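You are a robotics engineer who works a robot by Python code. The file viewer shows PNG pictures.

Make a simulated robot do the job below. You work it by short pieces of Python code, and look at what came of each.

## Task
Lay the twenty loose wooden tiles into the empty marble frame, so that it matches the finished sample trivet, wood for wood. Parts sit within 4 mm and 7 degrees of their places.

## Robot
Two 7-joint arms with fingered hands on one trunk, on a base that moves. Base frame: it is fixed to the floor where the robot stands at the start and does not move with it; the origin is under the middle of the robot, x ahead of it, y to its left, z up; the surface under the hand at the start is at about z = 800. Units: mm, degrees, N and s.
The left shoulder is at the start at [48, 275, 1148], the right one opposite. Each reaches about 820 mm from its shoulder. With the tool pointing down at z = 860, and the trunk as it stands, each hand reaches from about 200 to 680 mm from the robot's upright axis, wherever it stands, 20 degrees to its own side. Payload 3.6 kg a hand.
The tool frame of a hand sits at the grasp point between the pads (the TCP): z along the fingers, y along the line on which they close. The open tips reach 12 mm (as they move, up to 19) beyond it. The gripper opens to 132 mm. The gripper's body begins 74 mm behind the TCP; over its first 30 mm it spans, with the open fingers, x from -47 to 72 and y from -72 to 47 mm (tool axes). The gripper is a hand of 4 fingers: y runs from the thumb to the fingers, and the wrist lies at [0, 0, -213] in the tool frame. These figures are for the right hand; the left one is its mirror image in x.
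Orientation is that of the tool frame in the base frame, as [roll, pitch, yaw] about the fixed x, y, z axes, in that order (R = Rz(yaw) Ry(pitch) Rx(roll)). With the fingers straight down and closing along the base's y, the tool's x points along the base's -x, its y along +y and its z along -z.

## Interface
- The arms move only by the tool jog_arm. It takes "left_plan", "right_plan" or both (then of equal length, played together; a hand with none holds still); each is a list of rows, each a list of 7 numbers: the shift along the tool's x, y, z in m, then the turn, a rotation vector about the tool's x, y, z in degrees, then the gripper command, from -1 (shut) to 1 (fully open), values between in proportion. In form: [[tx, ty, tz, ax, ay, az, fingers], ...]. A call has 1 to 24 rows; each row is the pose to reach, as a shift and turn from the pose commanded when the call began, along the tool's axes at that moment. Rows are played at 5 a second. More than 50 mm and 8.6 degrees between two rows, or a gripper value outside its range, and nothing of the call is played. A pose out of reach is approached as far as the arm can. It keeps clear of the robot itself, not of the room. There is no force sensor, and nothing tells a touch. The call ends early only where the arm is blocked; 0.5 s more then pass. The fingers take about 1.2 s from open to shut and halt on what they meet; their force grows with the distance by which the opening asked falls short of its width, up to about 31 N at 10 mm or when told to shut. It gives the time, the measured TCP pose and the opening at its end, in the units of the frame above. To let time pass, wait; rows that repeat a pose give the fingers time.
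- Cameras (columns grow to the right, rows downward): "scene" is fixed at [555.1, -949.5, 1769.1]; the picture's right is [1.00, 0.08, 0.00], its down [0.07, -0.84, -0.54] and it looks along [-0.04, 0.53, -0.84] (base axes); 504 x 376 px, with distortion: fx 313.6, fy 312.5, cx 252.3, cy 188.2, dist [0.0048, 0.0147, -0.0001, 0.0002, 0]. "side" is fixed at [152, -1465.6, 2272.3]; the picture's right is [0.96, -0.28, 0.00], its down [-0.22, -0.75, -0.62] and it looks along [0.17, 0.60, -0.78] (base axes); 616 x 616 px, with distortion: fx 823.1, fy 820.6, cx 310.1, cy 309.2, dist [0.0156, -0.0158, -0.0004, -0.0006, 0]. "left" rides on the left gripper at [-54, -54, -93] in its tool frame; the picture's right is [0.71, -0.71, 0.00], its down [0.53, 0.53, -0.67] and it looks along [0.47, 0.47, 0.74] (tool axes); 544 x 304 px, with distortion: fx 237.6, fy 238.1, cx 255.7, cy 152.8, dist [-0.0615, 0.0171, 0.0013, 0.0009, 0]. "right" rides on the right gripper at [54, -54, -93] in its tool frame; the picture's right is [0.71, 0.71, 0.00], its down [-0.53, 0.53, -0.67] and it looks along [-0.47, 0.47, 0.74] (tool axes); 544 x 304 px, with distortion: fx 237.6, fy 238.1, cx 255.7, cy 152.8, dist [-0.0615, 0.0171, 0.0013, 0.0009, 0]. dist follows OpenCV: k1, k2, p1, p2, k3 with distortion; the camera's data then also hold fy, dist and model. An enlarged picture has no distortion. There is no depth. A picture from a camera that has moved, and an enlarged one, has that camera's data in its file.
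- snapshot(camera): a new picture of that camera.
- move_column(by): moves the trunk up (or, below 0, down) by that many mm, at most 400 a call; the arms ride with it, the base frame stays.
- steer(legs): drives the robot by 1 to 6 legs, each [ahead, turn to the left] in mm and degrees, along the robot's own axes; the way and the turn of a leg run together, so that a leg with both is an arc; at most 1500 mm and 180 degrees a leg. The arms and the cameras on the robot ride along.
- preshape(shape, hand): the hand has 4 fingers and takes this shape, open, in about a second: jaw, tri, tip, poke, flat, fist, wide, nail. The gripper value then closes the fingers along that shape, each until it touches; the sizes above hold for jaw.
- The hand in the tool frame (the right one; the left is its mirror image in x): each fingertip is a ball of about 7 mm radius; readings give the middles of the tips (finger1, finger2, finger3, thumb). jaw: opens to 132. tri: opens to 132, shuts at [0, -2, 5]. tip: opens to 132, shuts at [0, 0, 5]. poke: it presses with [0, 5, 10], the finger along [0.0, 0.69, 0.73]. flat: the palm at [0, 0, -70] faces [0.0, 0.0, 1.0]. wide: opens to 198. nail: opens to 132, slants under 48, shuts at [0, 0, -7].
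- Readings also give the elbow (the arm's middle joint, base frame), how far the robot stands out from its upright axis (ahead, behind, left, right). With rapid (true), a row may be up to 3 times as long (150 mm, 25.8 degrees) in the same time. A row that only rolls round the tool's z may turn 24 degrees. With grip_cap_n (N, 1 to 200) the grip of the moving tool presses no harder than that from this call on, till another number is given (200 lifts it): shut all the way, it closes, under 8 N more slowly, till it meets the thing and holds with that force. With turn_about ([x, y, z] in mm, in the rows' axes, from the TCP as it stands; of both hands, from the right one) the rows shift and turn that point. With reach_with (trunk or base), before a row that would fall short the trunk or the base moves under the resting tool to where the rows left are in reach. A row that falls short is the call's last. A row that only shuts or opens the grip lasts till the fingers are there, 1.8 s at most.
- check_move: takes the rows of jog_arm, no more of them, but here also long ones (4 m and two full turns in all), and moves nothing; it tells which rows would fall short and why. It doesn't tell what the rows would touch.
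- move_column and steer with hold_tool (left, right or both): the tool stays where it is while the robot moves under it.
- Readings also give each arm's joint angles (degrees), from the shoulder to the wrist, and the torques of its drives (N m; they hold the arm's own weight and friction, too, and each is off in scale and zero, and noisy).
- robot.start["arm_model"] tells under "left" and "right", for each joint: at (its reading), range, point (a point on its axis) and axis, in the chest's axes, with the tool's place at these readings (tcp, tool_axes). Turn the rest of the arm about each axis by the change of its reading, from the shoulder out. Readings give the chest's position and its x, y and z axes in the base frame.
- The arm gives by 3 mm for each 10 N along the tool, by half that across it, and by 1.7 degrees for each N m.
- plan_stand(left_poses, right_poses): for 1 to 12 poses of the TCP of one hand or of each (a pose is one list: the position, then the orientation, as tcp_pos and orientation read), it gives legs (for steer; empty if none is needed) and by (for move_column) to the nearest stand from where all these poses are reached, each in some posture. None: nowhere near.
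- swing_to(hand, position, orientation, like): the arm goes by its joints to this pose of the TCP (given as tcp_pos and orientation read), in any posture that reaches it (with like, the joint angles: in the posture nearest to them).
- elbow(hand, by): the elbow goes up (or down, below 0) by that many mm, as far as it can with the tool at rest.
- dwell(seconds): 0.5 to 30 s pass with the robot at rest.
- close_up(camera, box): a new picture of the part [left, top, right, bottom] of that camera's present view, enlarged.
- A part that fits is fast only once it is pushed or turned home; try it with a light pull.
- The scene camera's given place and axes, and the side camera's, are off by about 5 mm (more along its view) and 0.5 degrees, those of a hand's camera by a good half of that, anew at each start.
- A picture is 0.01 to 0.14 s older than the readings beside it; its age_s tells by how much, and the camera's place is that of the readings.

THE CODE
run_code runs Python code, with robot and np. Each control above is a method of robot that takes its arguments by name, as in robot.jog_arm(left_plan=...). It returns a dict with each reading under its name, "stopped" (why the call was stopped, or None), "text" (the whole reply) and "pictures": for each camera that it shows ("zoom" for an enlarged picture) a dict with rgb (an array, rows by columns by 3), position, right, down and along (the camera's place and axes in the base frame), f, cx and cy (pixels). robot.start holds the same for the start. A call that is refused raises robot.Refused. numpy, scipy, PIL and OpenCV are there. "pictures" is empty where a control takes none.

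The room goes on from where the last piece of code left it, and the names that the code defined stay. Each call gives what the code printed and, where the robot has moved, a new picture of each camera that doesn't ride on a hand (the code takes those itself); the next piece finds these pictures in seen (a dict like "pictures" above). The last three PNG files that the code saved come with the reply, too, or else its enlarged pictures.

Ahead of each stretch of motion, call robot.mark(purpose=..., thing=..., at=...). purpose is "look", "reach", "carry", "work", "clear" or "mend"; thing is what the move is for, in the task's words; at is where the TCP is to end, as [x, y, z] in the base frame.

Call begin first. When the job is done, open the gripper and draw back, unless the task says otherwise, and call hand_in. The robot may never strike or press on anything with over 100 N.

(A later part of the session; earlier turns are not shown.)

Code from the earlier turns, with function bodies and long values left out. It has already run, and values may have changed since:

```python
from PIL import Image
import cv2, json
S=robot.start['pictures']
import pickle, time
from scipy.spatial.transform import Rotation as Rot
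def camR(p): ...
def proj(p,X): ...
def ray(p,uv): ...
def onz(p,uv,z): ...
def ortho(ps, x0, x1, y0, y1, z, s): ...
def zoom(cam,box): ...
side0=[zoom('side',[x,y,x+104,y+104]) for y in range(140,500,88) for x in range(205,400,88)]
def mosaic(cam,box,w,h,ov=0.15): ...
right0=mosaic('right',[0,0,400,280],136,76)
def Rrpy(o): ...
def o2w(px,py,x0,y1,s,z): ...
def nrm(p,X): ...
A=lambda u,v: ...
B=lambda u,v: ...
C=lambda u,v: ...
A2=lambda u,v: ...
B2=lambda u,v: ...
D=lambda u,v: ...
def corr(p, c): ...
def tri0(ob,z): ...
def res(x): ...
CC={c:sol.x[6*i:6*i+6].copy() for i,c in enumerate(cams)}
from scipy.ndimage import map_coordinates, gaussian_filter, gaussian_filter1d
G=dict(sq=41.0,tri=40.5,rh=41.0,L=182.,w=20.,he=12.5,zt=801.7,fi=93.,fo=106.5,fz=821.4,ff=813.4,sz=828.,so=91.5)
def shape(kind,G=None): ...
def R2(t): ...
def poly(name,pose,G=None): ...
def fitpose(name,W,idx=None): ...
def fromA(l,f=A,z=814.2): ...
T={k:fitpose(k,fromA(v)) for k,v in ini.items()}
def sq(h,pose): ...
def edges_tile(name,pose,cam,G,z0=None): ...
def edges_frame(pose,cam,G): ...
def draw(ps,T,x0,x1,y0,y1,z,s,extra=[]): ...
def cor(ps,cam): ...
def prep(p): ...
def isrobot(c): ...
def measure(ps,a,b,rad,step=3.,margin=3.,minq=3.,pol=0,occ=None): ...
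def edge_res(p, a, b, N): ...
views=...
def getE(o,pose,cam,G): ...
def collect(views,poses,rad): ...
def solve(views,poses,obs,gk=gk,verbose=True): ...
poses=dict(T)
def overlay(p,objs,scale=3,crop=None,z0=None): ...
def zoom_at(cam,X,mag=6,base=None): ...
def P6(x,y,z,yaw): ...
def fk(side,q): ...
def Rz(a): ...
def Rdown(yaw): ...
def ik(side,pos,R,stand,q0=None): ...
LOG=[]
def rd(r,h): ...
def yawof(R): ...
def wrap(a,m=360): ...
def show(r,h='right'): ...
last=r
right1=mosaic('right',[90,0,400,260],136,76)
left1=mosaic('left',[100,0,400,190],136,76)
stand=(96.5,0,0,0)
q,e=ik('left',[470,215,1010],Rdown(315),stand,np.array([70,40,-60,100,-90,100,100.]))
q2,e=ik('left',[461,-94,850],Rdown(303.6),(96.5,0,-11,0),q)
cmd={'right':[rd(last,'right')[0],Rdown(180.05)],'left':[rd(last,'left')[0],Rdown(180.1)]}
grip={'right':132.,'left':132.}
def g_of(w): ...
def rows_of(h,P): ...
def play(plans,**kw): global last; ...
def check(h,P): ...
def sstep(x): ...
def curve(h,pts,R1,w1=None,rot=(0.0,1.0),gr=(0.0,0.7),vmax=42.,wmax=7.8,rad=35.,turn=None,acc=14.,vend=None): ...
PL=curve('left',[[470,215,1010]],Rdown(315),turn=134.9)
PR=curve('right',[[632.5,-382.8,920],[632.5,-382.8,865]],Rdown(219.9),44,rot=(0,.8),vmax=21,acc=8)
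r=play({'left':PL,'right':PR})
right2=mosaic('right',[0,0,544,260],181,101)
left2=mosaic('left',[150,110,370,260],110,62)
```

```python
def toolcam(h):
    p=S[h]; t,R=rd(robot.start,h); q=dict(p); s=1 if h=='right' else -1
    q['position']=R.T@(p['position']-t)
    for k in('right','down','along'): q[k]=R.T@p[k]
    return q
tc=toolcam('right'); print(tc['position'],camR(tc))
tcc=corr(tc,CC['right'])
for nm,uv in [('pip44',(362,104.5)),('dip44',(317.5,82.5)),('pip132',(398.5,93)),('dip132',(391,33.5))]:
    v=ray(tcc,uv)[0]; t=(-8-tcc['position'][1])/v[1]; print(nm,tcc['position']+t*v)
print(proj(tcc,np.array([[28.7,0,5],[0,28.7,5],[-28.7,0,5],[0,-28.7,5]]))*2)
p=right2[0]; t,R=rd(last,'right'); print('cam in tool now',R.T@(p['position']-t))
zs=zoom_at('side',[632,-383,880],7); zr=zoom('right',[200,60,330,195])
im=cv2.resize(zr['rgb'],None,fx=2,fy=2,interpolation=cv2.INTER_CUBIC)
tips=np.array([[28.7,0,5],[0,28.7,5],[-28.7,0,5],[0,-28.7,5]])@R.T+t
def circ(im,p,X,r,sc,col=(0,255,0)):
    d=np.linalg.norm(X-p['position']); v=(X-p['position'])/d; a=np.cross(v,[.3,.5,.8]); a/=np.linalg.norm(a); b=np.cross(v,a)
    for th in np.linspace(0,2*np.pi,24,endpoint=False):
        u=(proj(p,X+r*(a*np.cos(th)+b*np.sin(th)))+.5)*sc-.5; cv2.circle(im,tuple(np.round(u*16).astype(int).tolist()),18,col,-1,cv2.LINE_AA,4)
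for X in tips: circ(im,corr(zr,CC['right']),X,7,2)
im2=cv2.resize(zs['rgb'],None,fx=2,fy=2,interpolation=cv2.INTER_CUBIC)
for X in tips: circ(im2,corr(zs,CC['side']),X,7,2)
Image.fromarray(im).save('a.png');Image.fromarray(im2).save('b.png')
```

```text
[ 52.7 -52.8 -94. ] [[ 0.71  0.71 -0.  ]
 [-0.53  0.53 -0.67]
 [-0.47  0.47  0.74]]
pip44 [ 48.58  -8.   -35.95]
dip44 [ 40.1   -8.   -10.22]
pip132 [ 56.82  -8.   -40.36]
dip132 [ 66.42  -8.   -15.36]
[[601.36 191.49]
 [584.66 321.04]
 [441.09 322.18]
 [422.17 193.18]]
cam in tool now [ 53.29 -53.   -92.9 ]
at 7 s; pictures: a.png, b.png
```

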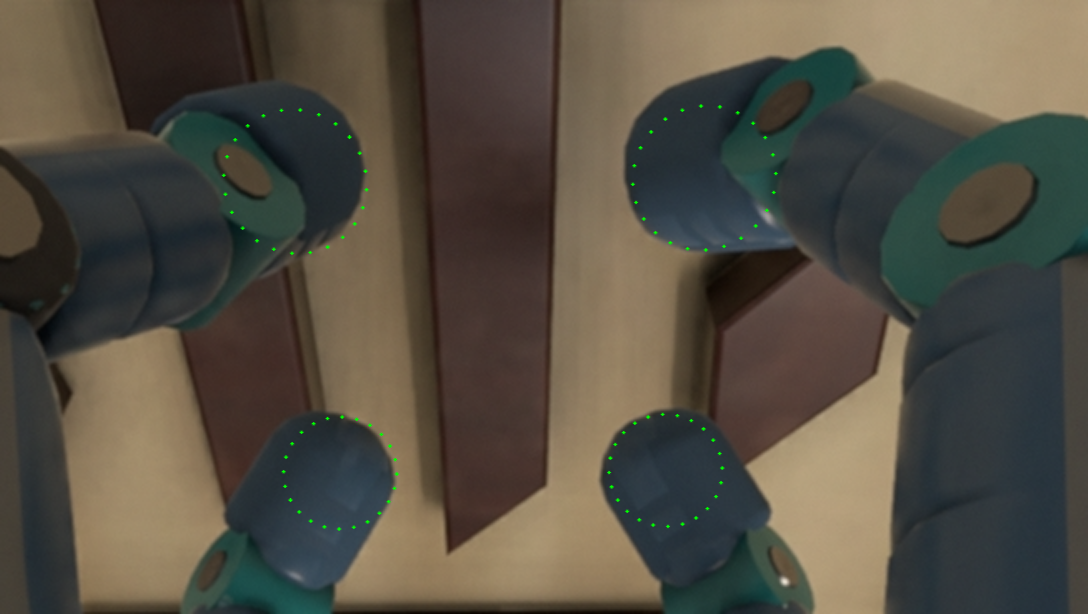

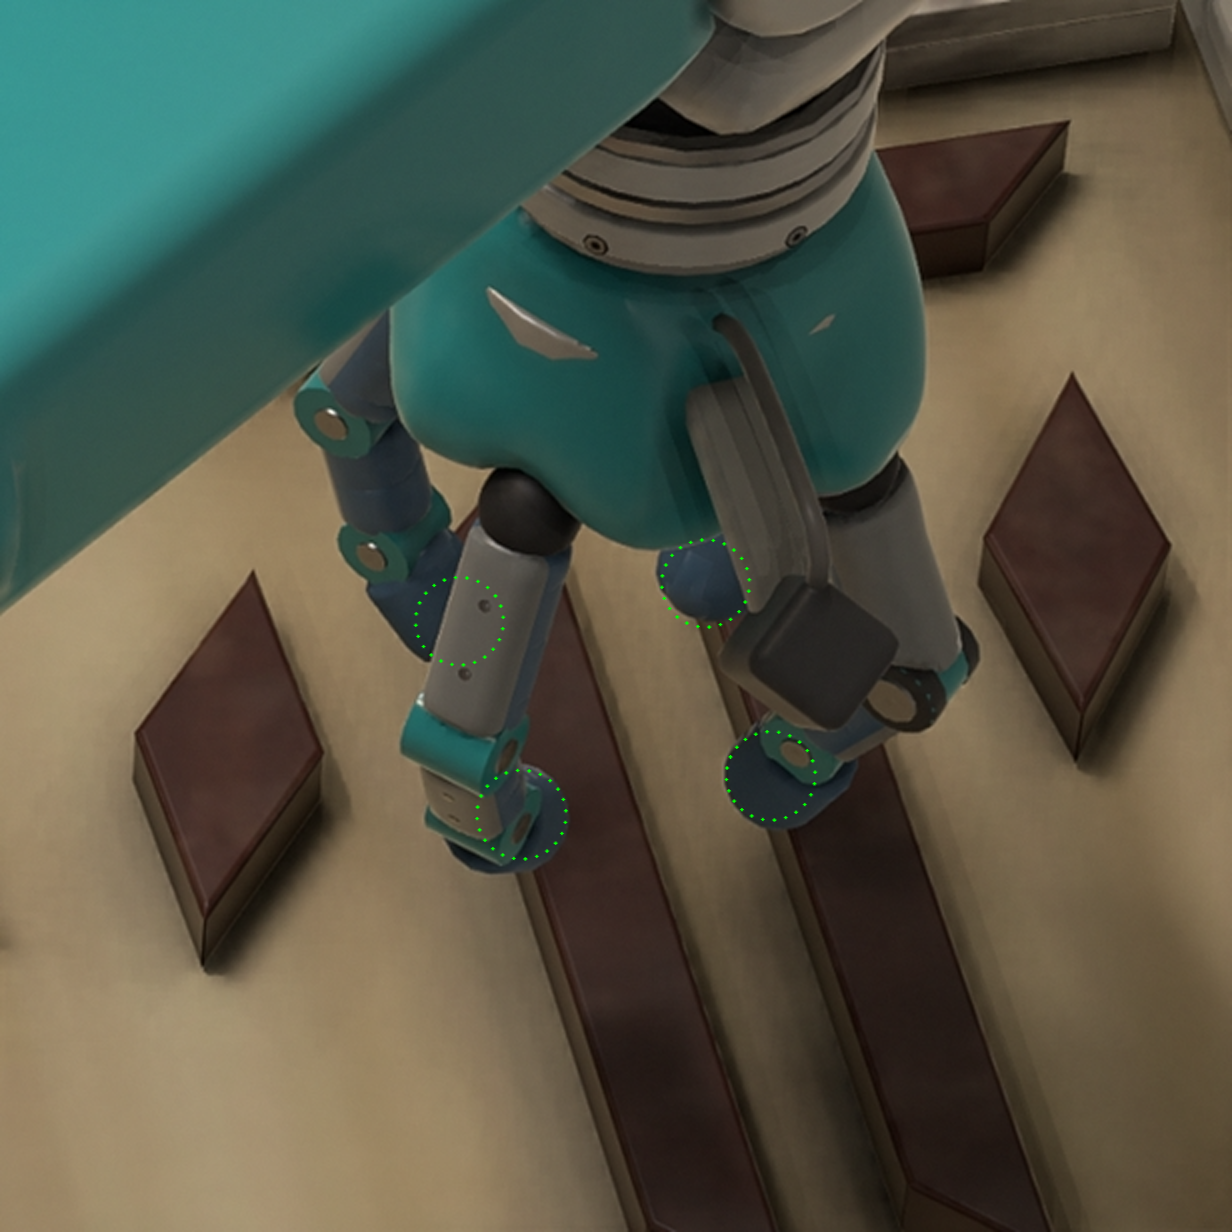

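```python
G.update(sq=41.,tri=40.3,rh=40.6,L=181.,w=19.,h=13.,c=0.8,bb=-0.6,bf=0.2,zt=802.5,fb=-1.)
def pose6(pose,G):
    pose=np.asarray(pose,float)
    if len(pose)==3: return np.r_[pose[:2],G['zt']],Rz(pose[2])
    return np.r_[pose[:2],pose[3]],Rot.from_rotvec([pose[4],pose[5],0],degrees=True).as_matrix()@Rz(pose[2])
def inset(P,c):
    n=len(P); N=[]
    for i in range(n):
        d=P[(i+1)%n]-P[i]; N.append(np.array([d[1],-d[0]])/np.linalg.norm(d))
    return np.array([P[i]-c*(N[i-1]+N[i])/(1+N[i-1]@N[i]) for i in range(n)]),np.array(N)
def edges_tile(name,pose,cam,G,z0=None):
    t,R=pose6(pose,G); P=shape(name[0],G); Q,N=inset(P,G['c']); E=[]; n=len(P); cl=R.T@(cam-t); h,c=G['h'],G['c']
    W=lambda p,z: R@np.array([p[0],p[1],z])+t
    FRs=[N[i]@(cl[:2]-P[i])/abs(cl[2]-h) for i in range(n)]
    for i in range(n):
        j=(i+1)%n; fr=FRs[i]
        if fr<-1: E.append((('top',i),W(Q[i],h),W(Q[j],h),fr))
        elif fr<0: E.append((('top',i),W(P[i],h-c),W(P[j],h-c),fr))
        else: E.append((('top',i),W(P[i],h-c+G['bf']),W(P[j],h-c+G['bf']),fr))
        E.append((('bot',i),W(P[i],G['bb']),W(P[j],G['bb']),fr))
        sil=FRs[i]*FRs[i-1]<0
        E.append((('ver',i),W(P[i],0),W(P[i],h-c),max(FRs[i],FRs[i-1]) if sil else -1))
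    return E
def edges_frame(pose,cam,G):
    E=[]
    for tag,h,z,sg in [('fo',G['fo'],G['fz'],1),('fi',G['fi'],G['fz'],-1),('ff',G['fi'],G['ff'],-1),('fb',G['fo'],G['zt']+G['fb'],1)]:
        P=sq(h,pose)
        for i in range(4):
            a,b=P[i],P[(i+1)%4]; n=sg*np.array([b[1]-a[1],a[0]-b[0]]); n/=np.linalg.norm(n)
            v=cam-np.r_[(a+b)/2,z]; E.append(((tag,i),np.r_[a,z],np.r_[b,z],n@v[:2]/abs(v[2])))
    return E
TC={}
for h,s in(('right',1),('left',-1)):
    tcn=toolcam(h); a=np.array([0.4725*-s,0.4725,0.744]); a/=np.linalg.norm(a); rr=np.array([1,s,0])/2**.5
    TC[h]=dict(position=np.array([53.5*s,-53.5,-93.]),right=rr,down=np.cross(a,rr),along=a)
def tool_of(p,h):
    R=camR(p).T@camR(TC[h]); U,_,V=np.linalg.svd(R); R=U@V
    return p['position']-R@TC[h]['position'],R
def finger_caps(w):
    r=w/2+7; f=(r-28.7)/(73-28.7); pip=np.array([48.6+8.3*f,-36-4.4*f]); dip=np.array([40+26.4*f,-10.2-5.2*f]); C=[]
    for d in([1,0],[0,1],[-1,0],[0,-1]):
        X=lambda q:np.array([d[0]*q[0],d[1]*q[0],q[1]])
        C+=[(X([36,-85]),X(pip),11.5),(X(pip),X(dip),10.5),(X(dip),X([r,5]),9.3)]
    return C
def make_occ(p0,h,w,cam):
    t,R=tool_of(p0,h); C=finger_caps(w); pts=np.array([R@(a+(b-a)*s)+t for a,b,r in C for s in np.linspace(0,1,12)]); rs=np.repeat([c[2] for c in C],12)
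    D=pts-cam; dn=np.linalg.norm(D,axis=1)
    def occ(X):
        v=X-cam; L=np.linalg.norm(v); v/=L; al=D@v
        if (v@p0['down'])/(v@p0['along'])>0.43: return True
        return bool(np.any((np.sqrt(np.maximum(dn**2-al**2,0))<rs)&(al<L+8)))
    return occ
def collect(views,poses,rad):
    obs=[]
    for vn,v in views.items():
        for p in v['ps']: prep(p)
        ps=[corr(p,CC[v['cam']]+v.get('d',0)) for p in v['ps']]; cam=ps[0]['position']
        occ=make_occ(v['ps'][0],v['cam'],v.get('w',132),cam) if v['cam'] in('left','right') else None
        for o in v['objs']:
            for ei,(tag,a,b,fr) in enumerate(getE(o,poses[o],cam,G)):
                w=1; mg=3.; st=3 if o!='FR' and o[0]!='B' else 5
                if tag[0]=='top':
                    if fr>-0.01:
                        if fr*12<2*rad+1: continue
                        w=.4
                elif tag[0]=='ver':
                    if fr<0.25: continue
                    mg=2.;st=2.
                elif tag[0] in('bot','fb','ff'):
                    if fr*(8 if tag[0]=='ff' else 12)<2*rad+0.5: continue
                    w=.3
                elif tag[0] in('fo','fi') and fr>0 and fr*8<2*rad: continue
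                if o=='D4' and (tag[0]=='bot' or (tag[0]=='top' and fr>0)): continue
                m=measure(ps,a,b,rad,step=st,margin=mg,pol=int(v['cam']=='left'),occ=occ)
                if len(m)>=3: obs.append((vn,o,ei,tag,np.array([x[1] for x in m]),w))
    return obs
side1=[zoom('side',[x,y,x+104,y+104]) for x,y in[(215,180),(300,170)]]; scene1=[zoom('scene',[205,105,289,168])]
views['side1']=dict(cam='side',ps=side1,objs=['FR'])
views['right2']=dict(cam='right',ps=right2,objs=['B2','B3','D2','L1','D1','S1','B1'],w=44)
views['left2']=dict(cam='left',ps=left2,objs=['FR','T2','D1','L1','D2'])
views['side0']['objs']=list(T); views['right1']['objs']+=['B1','B2','B3','D3','T2']
gk=['sq','tri','rh','L','w','h','zt','fi','fo','fz','ff','bb','bf','fb']
t=time.time()
for rad in (2.0,1.0,0.7):
    obs=collect(views,poses,rad); solve(views,poses,obs,gk); print(time.time()-t)
for vn,v in views.items(): print(vn,v.get('d'))
print(poses['FR'],poses['B2'])
for p,r_ in[(right0[0],robot.start),(right1[0],LOG[0]),(right2[0],LOG[1])]:
    t_,R_=tool_of(p,'right'); print(t_,Rot.from_matrix(R_).as_euler('xyz',degrees=True),r_['right_tcp_pos'],r_['right_orientation'])
```

```text
n 5022 mad mm 0.07897620810118033
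{'sq': 40.98, 'tri': 40.57, 'rh': 40.6, 'L': 182.15, 'w': 19.67, 'h': 2.77, 'zt': 813.15, 'fi': 92.38, 'fo': 106.16, 'fz': 822.46, 'ff': 814.59, 'bb': -10.77, 'bf': 0.78, 'fb': -12.92}
[[ 0.46 -2.79  3.74 -0.15 -0.25 -0.84]
 [ 4.09 -1.03  9.61 -0.09  0.16  0.1 ]
 [-0.    0.76  2.14 -0.09 -0.16  0.33]
 [ 3.12 -1.   -3.53 -0.17  0.04  0.03]]
sd cams [[1.36 1.14 2.2  0.02 0.05 0.07]
 [2.06 1.29 3.12 0.02 0.05 0.06]
 [0.75 1.19 1.32 0.04 0.06 0.06]
 [0.54 1.1  1.25 0.06 0.08 0.07]] sd FR [0.34 0.38 0.08] zt 14.985458321434884
14.466820001602173
n 5498 mad mm 0.07688392568956455
{'sq': 40.62, 'tri': 40.21, 'rh': 40.01, 'L': 181.17, 'w': 19.64, 'h': 2.94, 'zt': 813.2, 'fi': 92.5, 'fo': 106.27, 'fz': 822.48, 'ff': 814.58, 'bb': -10.99, 'bf': 0.4, 'fb': -12.82}
[[ 0.34 -2.49  2.92 -0.13 -0.24 -0.83]
 [ 3.88 -1.    7.92 -0.08  0.17  0.11]
 [ 0.1   0.71  2.06 -0.13 -0.18  0.34]
 [ 3.18 -0.78 -2.93 -0.16  0.   -0.01]]
sd cams [[1.36 1.13 2.2  0.02 0.04 0.06]
 [2.06 1.3  3.13 0.02 0.05 0.06]
 [0.75 1.18 1.31 0.04 0.06 0.06]
 [0.5  1.08 1.23 0.05 0.07 0.07]] sd FR [0.34 0.37 0.08] zt 15.047530631673943
25.72707724571228
n 5904 mad mm 0.07753425109521937
{'sq': 40.52, 'tri': 40.18, 'rh': 39.95, 'L': 181.02, 'w': 19.73, 'h': 2.82, 'zt': 812.98, 'fi': 92.5, 'fo': 106.24, 'fz': 822.17, 'ff': 814.33, 'bb': -11.07, 'bf': 0.37, 'fb': -12.84}
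[[ 0.41 -2.87  3.1  -0.15 -0.24 -0.84]
 [ 3.76 -0.99  8.15 -0.08  0.17  0.1 ]
 [ 0.28  0.6   2.4  -0.14 -0.19  0.33]
 [ 3.85 -0.3  -2.53 -0.08 -0.09 -0.07]]
sd cams [[1.36 1.13 2.19 0.02 0.04 0.06]
 [2.05 1.29 3.12 0.02 0.05 0.06]
 [0.74 1.18 1.31 0.04 0.06 0.06]
 [0.49 1.08 1.23 0.05 0.07 0.07]] sd FR [0.34 0.37 0.08] zt 15.047518926882557
38.467714071273804
side0 None
scene0 None
right0 [-0.06 -0.45 -0.08  0.08 -0.    0.03]
left0 [ 0.04  0.39  0.1  -0.09  0.02 -0.01]
right1 [-0.02  0.09  0.4  -0.05 -0.01  0.04]
left1 [-0.   -0.42 -0.08  0.08 -0.   -0.03]
side1 None
right2 [ 0.09  0.38 -0.29 -0.04  0.   -0.05]
left2 [ 0.05  0.03 -0.05  0.01 -0.02  0.04]
[461.87 -93.12  -5.06] [ 632.88 -382.75   84.88]
[ 314.44 -367.03 1053.51] [179.99  -0.   179.96] [313.6, -367.7, 1052.5] [-180.0, 0.0, 180.0]
[ 409.33 -367.92 1052.83] [-179.9    -0.08  179.94] [409.7, -367.6, 1052.0] [-180.0, 0.0, 180.0]
[ 631.41 -383.8   866.3 ] [ 179.83   -0.27 -140.03] [631.6, -384.2, 866.5] [179.8, -0.2, -140.0]
at 7 s; pictures: 144_zoom.png, 145_zoom.png, 146_zoom.png
```

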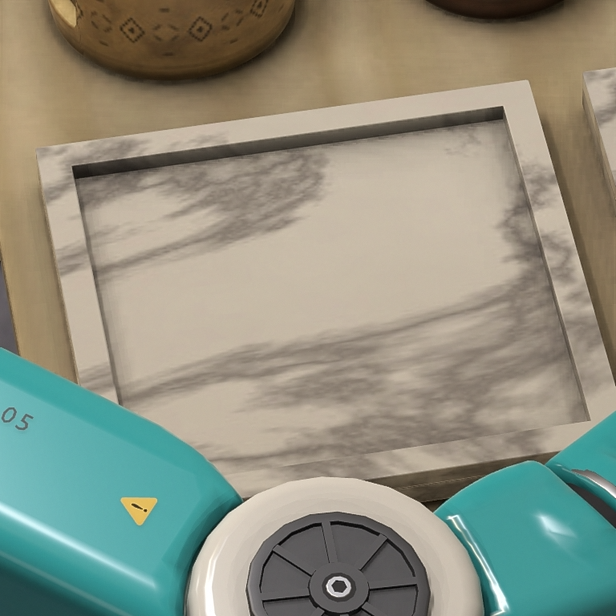

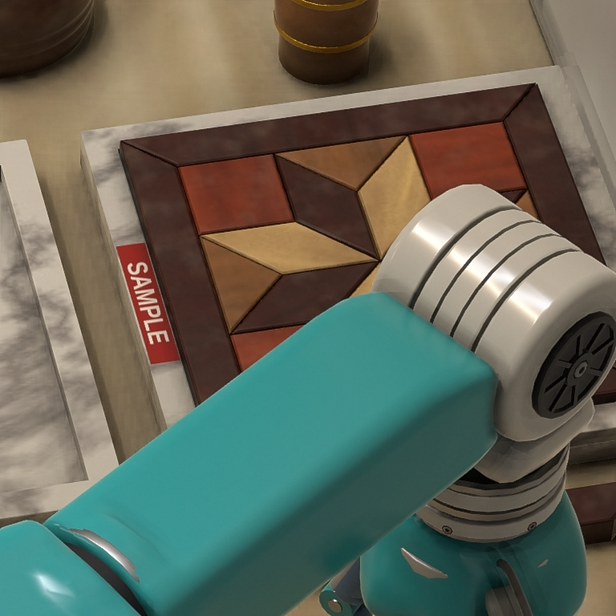

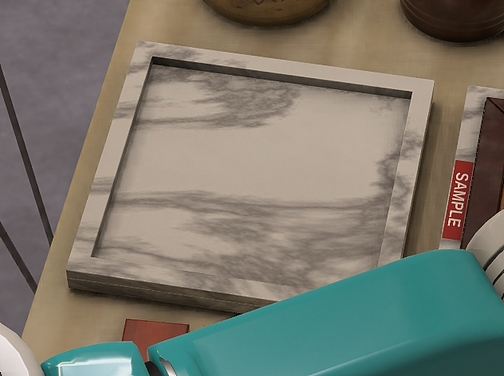

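```python
G.update(h=14.,zt=801.8,bb=0.,fb=-1.6)
gk=['sq','tri','rh','L','w','zt','fi','fo','fz','ff','bb','bf','fb']
for rad in (1.2,0.7):
    obs=collect(views,poses,rad); solve(views,poses,obs,gk)
# residual by edge class and view
P_={vn:corr(v['ps'][0],CC[v['cam']]+v.get('d',0)) for vn,v in views.items()}
st={}
for vn,o,ei,tag,N,w in obs:
    E=getE(o,poses[o],P_[vn]['position'],G)[ei]; e=edge_res(P_[vn],E[1],E[2],N)
    st.setdefault((views[vn]['cam'],o[0],tag[0],E[3]>0),[]).extend(e)
for k in sorted(st): print(k,len(st[k]),round(float(np.median(st[k])),2),round(float(np.std(st[k])),2))
o=ortho(cor(side0,'side'),590,810,-225,-5,828.3,7); Image.fromarray(o).save('a.png')
z=zoom('right',[225,130,315,181]); Image.fromarray(overlay(corr(z,CC['right']+views['right2']['d']),{k:poses[k] for k in['B2','D2']},3)).save('b.png')
```

```text
n 5639 mad mm 0.06604335988410891
{'sq': 41.0, 'tri': 40.62, 'rh': 40.67, 'L': 182.31, 'w': 19.95, 'zt': 801.15, 'fi': 92.49, 'fo': 106.3, 'fz': 821.91, 'ff': 814.08, 'bb': 0.69, 'bf': 0.98, 'fb': -1.25}
[[ 1.13 -2.33  3.33 -0.13 -0.28 -0.83]
 [ 4.04 -0.73  7.88 -0.08  0.16  0.11]
 [ 0.42  0.54  2.51 -0.11 -0.19  0.34]
 [ 3.77  0.16 -2.18 -0.03 -0.1  -0.04]]
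sd cams [[1.36 1.13 2.19 0.02 0.04 0.06]
 [2.05 1.29 3.11 0.02 0.05 0.06]
 [0.75 1.17 1.31 0.04 0.06 0.06]
 [0.49 1.08 1.23 0.05 0.07 0.07]] sd FR [0.34 0.37 0.08] zt 1.59134210533615
n 6386 mad mm 0.06712546166528888
{'sq': 41.0, 'tri': 40.58, 'rh': 40.69, 'L': 182.42, 'w': 20.12, 'zt': 800.9, 'fi': 92.51, 'fo': 106.25, 'fz': 821.77, 'ff': 813.95, 'bb': 0.77, 'bf': 0.97, 'fb': -1.38}
[[ 1.06 -2.21  4.06 -0.11 -0.27 -0.85]
 [ 3.53 -0.76  8.41 -0.08  0.17  0.08]
 [ 0.58  0.56  2.82 -0.12 -0.2   0.33]
 [ 3.59  0.46 -2.18  0.01 -0.08 -0.05]]
sd cams [[1.35 1.12 2.18 0.02 0.04 0.06]
 [2.04 1.28 3.1  0.02 0.05 0.06]
 [0.75 1.17 1.31 0.04 0.06 0.06]
 [0.49 1.08 1.22 0.05 0.07 0.07]] sd FR [0.34 0.37 0.08] zt 1.591047825254516
('left', 'D', 'bot', np.True_) 43 -0.1 0.76
('left', 'D', 'top', np.False_) 9 0.04 0.01
('left', 'D', 'top', np.True_) 29 -0.16 0.41
('left', 'D', 'ver', np.True_) 5 -0.31 0.02
('left', 'F', 'fb', np.True_) 42 0.54 0.62
('left', 'F', 'ff', np.True_) 157 -0.12 0.9
('left', 'F', 'fi', np.False_) 18 -0.82 0.57
('left', 'F', 'fi', np.True_) 214 -0.01 0.18
('left', 'F', 'fo', np.False_) 222 -0.0 0.22
('left', 'F', 'fo', np.True_) 10 0.36 0.65
('left', 'L', 'bot', np.True_) 24 0.48 0.5
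('left', 'L', 'top', np.False_) 6 -1.09 0.44
('left', 'L', 'top', np.True_) 16 0.63 0.33
('left', 'L', 'ver', np.True_) 5 -1.16 0.01
('left', 'T', 'bot', np.True_) 12 -0.11 0.03
('left', 'T', 'top', np.False_) 15 0.37 0.12
('left', 'T', 'top', np.True_) 12 0.38 0.15
('left', 'T', 'ver', np.True_) 10 -0.11 0.22
('right', 'B', 'bot', np.True_) 106 -0.13 0.18
('right', 'B', 'top', np.False_) 154 -0.05 0.24
('right', 'B', 'top', np.True_) 101 0.35 0.45
('right', 'B', 'ver', np.True_) 19 -0.03 0.07
('right', 'D', 'bot', np.True_) 145 -0.09 0.39
('right', 'D', 'top', np.False_) 134 -0.05 0.07
('right', 'D', 'top', np.True_) 142 -0.16 0.62
('right', 'D', 'ver', np.True_) 55 0.0 0.09
('right', 'F', 'fb', np.True_) 115 -0.41 0.51
('right', 'F', 'ff', np.True_) 96 0.03 0.19
('right', 'F', 'fi', np.False_) 101 0.07 0.29
('right', 'F', 'fi', np.True_) 96 -0.17 0.09
('right', 'F', 'fo', np.False_) 104 0.11 0.07
('right', 'F', 'fo', np.True_) 111 -0.05 0.19
('right', 'L', 'bot', np.True_) 51 0.03 0.7
('right', 'L', 'top', np.False_) 65 0.03 0.27
('right', 'L', 'top', np.True_) 52 0.15 0.22
('right', 'L', 'ver', np.True_) 25 0.0 0.1
('right', 'S', 'bot', np.True_) 56 0.01 0.05
('right', 'S', 'top', np.False_) 71 0.01 0.08
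('right', 'S', 'top', np.True_) 58 0.0 0.44
('right', 'S', 'ver', np.True_) 20 -0.02 0.08
('right', 'T', 'bot', np.True_) 66 -0.09 0.08
('right', 'T', 'top', np.False_) 132 -0.01 0.22
('right', 'T', 'top', np.True_) 52 -0.28 0.39
('right', 'T', 'ver', np.True_) 35 0.11 0.49
('scene', 'B', 'bot', np.True_) 48 0.08 0.4
('scene', 'B', 'top', np.False_) 151 -0.03 0.6
('scene', 'B', 'top', np.True_) 48 -0.11 0.24
('scene', 'B', 'ver', np.True_) 20 0.06 0.44
('scene', 'D', 'bot', np.True_) 60 0.05 0.59
('scene', 'D', 'top', np.False_) 94 0.04 0.27
('scene', 'D', 'top', np.True_) 60 -0.67 0.44
('scene', 'D', 'ver', np.True_) 30 0.07 0.11
('scene', 'F', 'fb', np.True_) 42 0.82 0.37
('scene', 'F', 'ff', np.True_) 71 0.14 1.13
('scene', 'F', 'fi', np.False_) 71 0.09 0.33
('scene', 'F', 'fi', np.True_) 72 0.03 0.07
('scene', 'F', 'fo', np.False_) 83 0.0 0.13
('scene', 'F', 'fo', np.True_) 42 0.04 0.06
('scene', 'L', 'bot', np.True_) 50 0.11 0.99
('scene', 'L', 'top', np.False_) 96 -0.34 0.49
('scene', 'L', 'top', np.True_) 48 -0.0 0.2
('scene', 'L', 'ver', np.True_) 20 0.01 0.13
('scene', 'S', 'bot', np.True_) 76 0.17 0.84
('scene', 'S', 'top', np.False_) 96 0.03 0.28
('scene', 'S', 'top', np.True_) 60 -0.83 0.36
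('scene', 'S', 'ver', np.True_) 25 -0.03 0.04
('scene', 'T', 'bot', np.True_) 59 2.21 1.03
('scene', 'T', 'top', np.False_) 96 0.04 0.38
('scene', 'T', 'top', np.True_) 60 -0.2 0.27
('scene', 'T', 'ver', np.True_) 35 0.02 0.06
('side', 'B', 'bot', np.True_) 137 -0.04 0.07
('side', 'B', 'top', np.False_) 159 0.02 0.3
('side', 'B', 'top', np.True_) 109 0.37 0.35
('side', 'B', 'ver', np.True_) 35 0.1 0.15
('side', 'D', 'bot', np.True_) 69 -0.05 0.44
('side', 'D', 'top', np.False_) 95 -0.03 0.05
('side', 'D', 'top', np.True_) 72 -0.22 0.43
('side', 'D', 'ver', np.True_) 35 0.01 0.08
('side', 'F', 'fb', np.True_) 11 -0.12 0.86
('side', 'F', 'ff', np.True_) 36 -0.01 0.03
('side', 'F', 'fi', np.False_) 55 -0.03 0.1
('side', 'F', 'fi', np.True_) 72 -0.01 0.05
('side', 'F', 'fo', np.False_) 80 -0.01 0.05
('side', 'F', 'fo', np.True_) 20 -0.06 0.53
('side', 'L', 'bot', np.True_) 84 0.05 0.43
('side', 'L', 'top', np.False_) 96 -0.0 0.31
('side', 'L', 'top', np.True_) 72 0.04 0.37
('side', 'L', 'ver', np.True_) 30 0.08 0.28
('side', 'S', 'bot', np.True_) 63 0.0 0.27
('side', 'S', 'top', np.False_) 96 -0.03 0.05
('side', 'S', 'top', np.True_) 60 -0.31 0.45
('side', 'S', 'ver', np.True_) 25 0.07 0.04
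('side', 'T', 'bot', np.True_) 65 0.1 0.62
('side', 'T', 'top', np.False_) 84 -0.02 0.05
('side', 'T', 'top', np.True_) 72 0.01 0.32
('side', 'T', 'ver', np.True_) 30 -0.01 0.03
at 7 s; pictures: a.png, b.png
```

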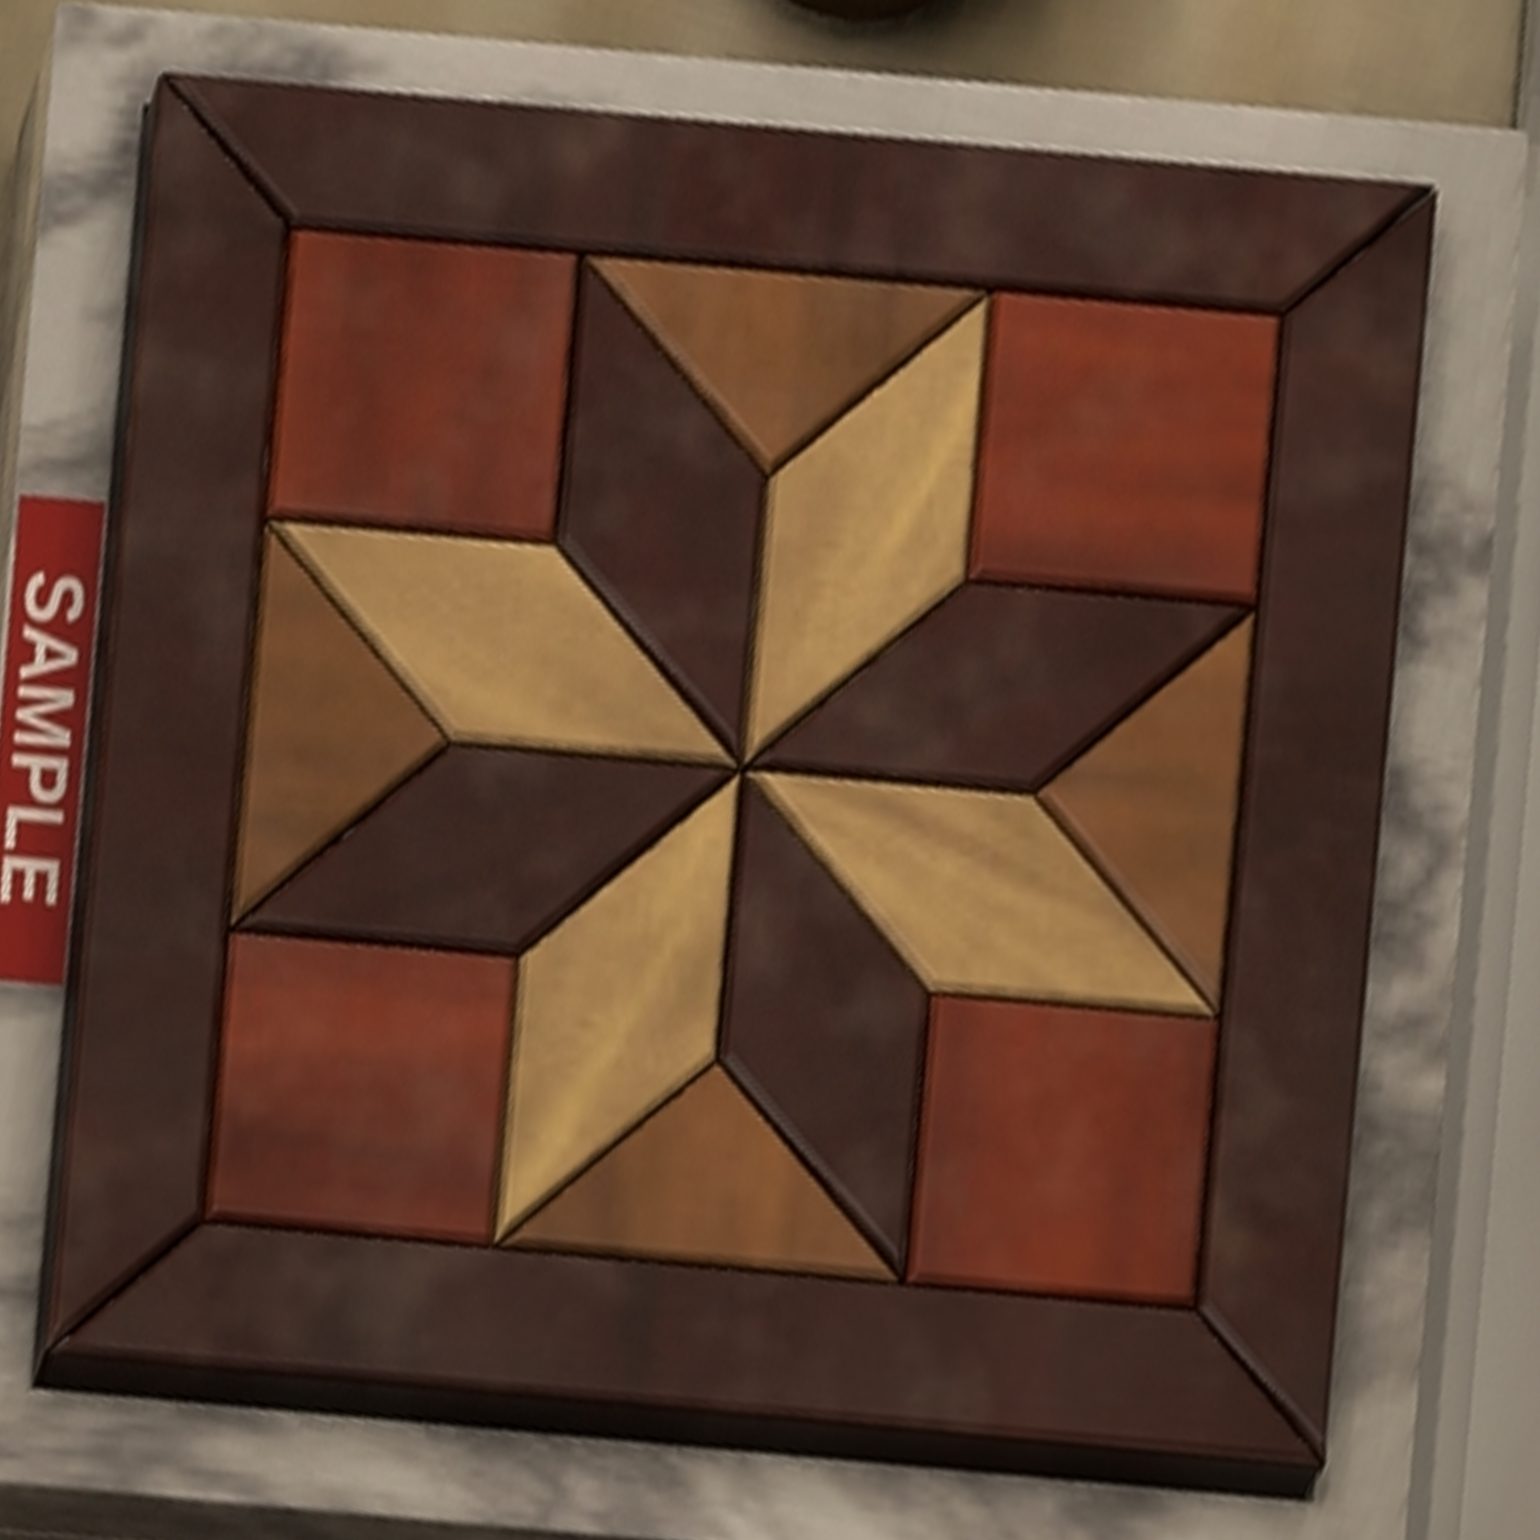

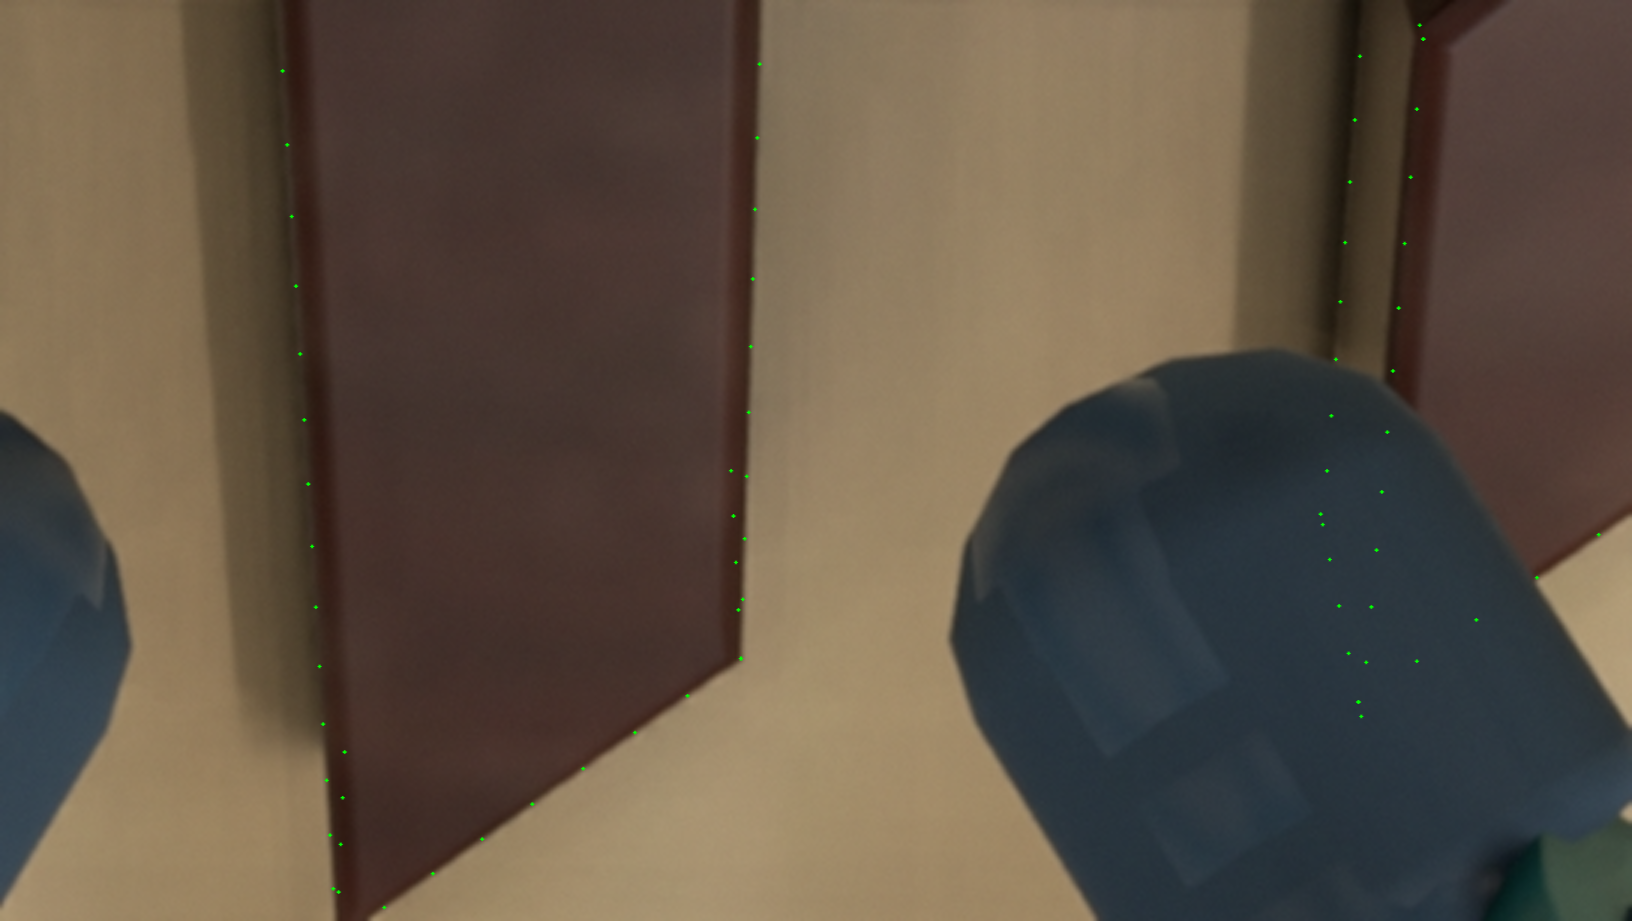

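```python
G.update(w=19.9,L=182.1,h=13.6,zt=801.5,bb=0.1,bf=0.6,ff=813.9,fz=821.8)
def meas(h='right',r=None):
    r=r or last; p=robot.snapshot(camera=h)['pictures'][h]; t,R=tool_of(p,h); t2,R2_=rd(r,h)
    return (t+t2)/2,R
def err(h='right'):
    t,R=meas(h); return t-cmd[h][0],Rot.from_matrix(R@cmd[h][1].T).as_rotvec(degrees=True)
e,er=err(); print(e,er)
GH=11.5
tgt=np.r_[poses['B2'][:2],G['zt']+GH+5]
Rt=Rot.from_rotvec(-er,degrees=True).as_matrix()@Rdown(poses['B2'][2]+135)
P=curve('right',[tgt-e],Rt,vmax=20)
r=play({'right':P}); show(r); print(len(P),tgt,meas()[0],err())
im=cv2.resize(zoom('right',[120,0,400,200])['rgb'],None,fx=2,fy=2,interpolation=cv2.INTER_CUBIC); Image.fromarray(im).save('a.png')
```

```text
[-1.  -1.2  1.4] [-0.05  0.32  0.07]
t 7.9 stop None right tcp [631.8, -380.0, 824.6] [180.0, 0.2, -140.1] w 44.7 q [57.3, 56.7, -52.9, 76.0, -103.3, 87.2, 77.4]
   tips [[28.0, -0.2, 4.1], [-0.6, 28.7, 3.8], [-28.7, -0.6, 5.2], [0.0, -28.1, 4.7]] base [95.4, -6.1, 0.1] chest [105.3, 0.6, 1123.4]
4 [ 632.82 -382.62  818.  ] [ 632.53 -380.53  824.71] (array([-1.28,  0.89,  8.12]), array([0.11, 0.12, 0.22]))
at 8 s; pictures: scene, side, a.png
```

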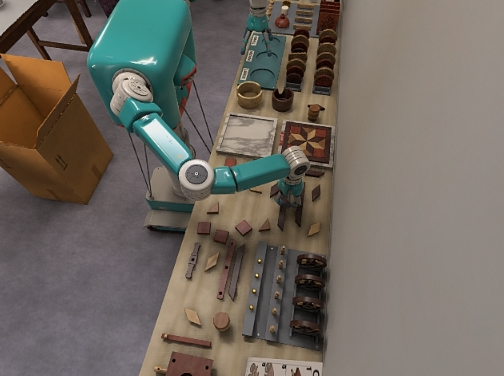

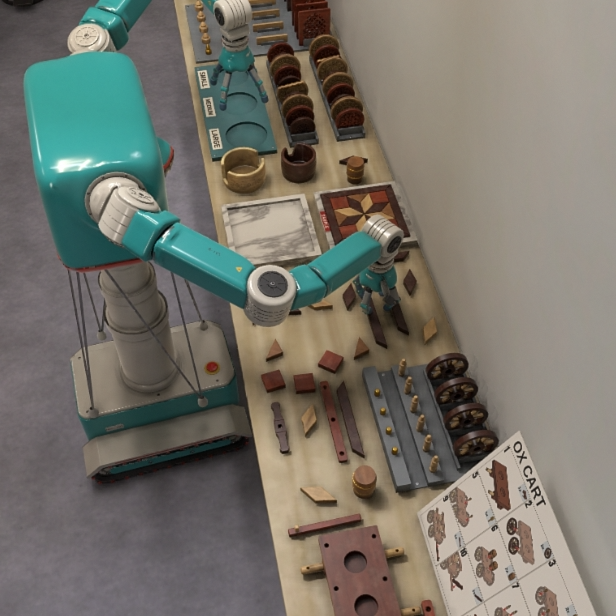

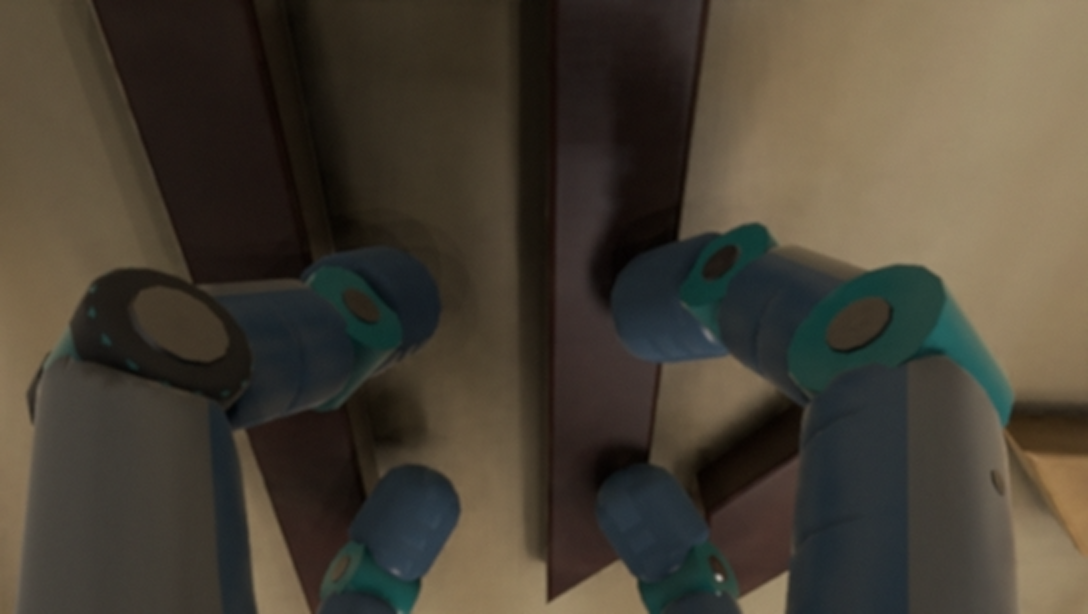

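```python
print(r['text'])
print(LOG[-2]['right_joint torques'])
for p_,R_,w_ in P: print(p_,Rot.from_matrix(R_).as_euler('xyz',degrees=True),w_)
zs=zoom_at('side',[632,-383,830],5); zc=zoom_at('scene',[632,-383,830],6)
Image.fromarray(overlay(corr(zs,CC['side']),{k:poses[k] for k in['B2','B3','D2','D3']},2)).save('a.png')
Image.fromarray(overlay(corr(zc,CC['scene']),{k:poses[k] for k in['B2','B3','D2','D3']},2)).save('b.png')
zr=zoom('right',[120,0,400,200]); Image.fromarray(overlay(corr(zr,CC['right']),{k:poses[k] for k in['B2','B3','D2','D3']},2)).save('c.png')
```

```text
t: 7.9
left_tcp_pos: [468.6, 214.5, 1011.5]
left_orientation: [179.9, 0.0, -44.9]
left_gripper_width: 131.8
left_shape: jaw
left_fingertips: [[-73.1, -0.8, 5.5], [-0.6, 73.3, 4.9], [73.3, -0.3, 4.4], [0.1, -73.0, 5.4]]
left_joint angles: [100.4, 69.3, -80.7, 122.7, -71.9, 84.0, 118.2]
left_joint torques: [10.07, 2.81, 7.67, -0.39, -0.21, 0.08, 0.14]
left_elbow: [358.9, 482.3, 1247.0]
right_tcp_pos: [631.8, -380.0, 824.6]
right_orientation: [180.0, 0.2, -140.1]
right_gripper_width: 44.7
right_shape: jaw
right_fingertips: [[28.0, -0.2, 4.1], [-0.6, 28.7, 3.8], [-28.7, -0.6, 5.2], [0.0, -28.1, 4.7]]
right_joint angles: [57.3, 56.7, -52.9, 76.0, -103.3, 87.2, 77.4]
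right_joint torques: [7.98, 2.66, 0.63, 0.03, 0.03, -0.27, -0.05]
right_elbow: [361.3, -489.1, 1057.2]
right joints allow a turn about the tool's z of: [110.0, -250.0]
trunk travel left (down, up): [-400.0, 276.0]
robot x, y, heading: [95.4, -6.1, 0.1]
stands out: [588.0, 259.0, 551.0, 558.0]
chest position: [105.3, 0.6, 1123.4]
chest axes: [[0.9993, 0.0, -0.0376], [0.0, 1.0, -0.0007], [0.0376, 0.0007, 0.9993]]
[15.9, 5.64, 4.15, 1.37, 0.04, 0.05, -0.03]
[ 632.71 -382.58  857.3 ] [-179.97    0.04 -140.1 ] 44.0
[ 633.22 -382.05  838.72] [-179.91    0.15 -140.1 ] 44.0
[ 633.64 -381.61  823.14] [-179.85    0.24 -140.11] 44.0
[ 633.82 -381.42  816.6 ] [-179.83    0.27 -140.11] 44.0
at 8 s; pictures: a.png, b.png, c.png
```

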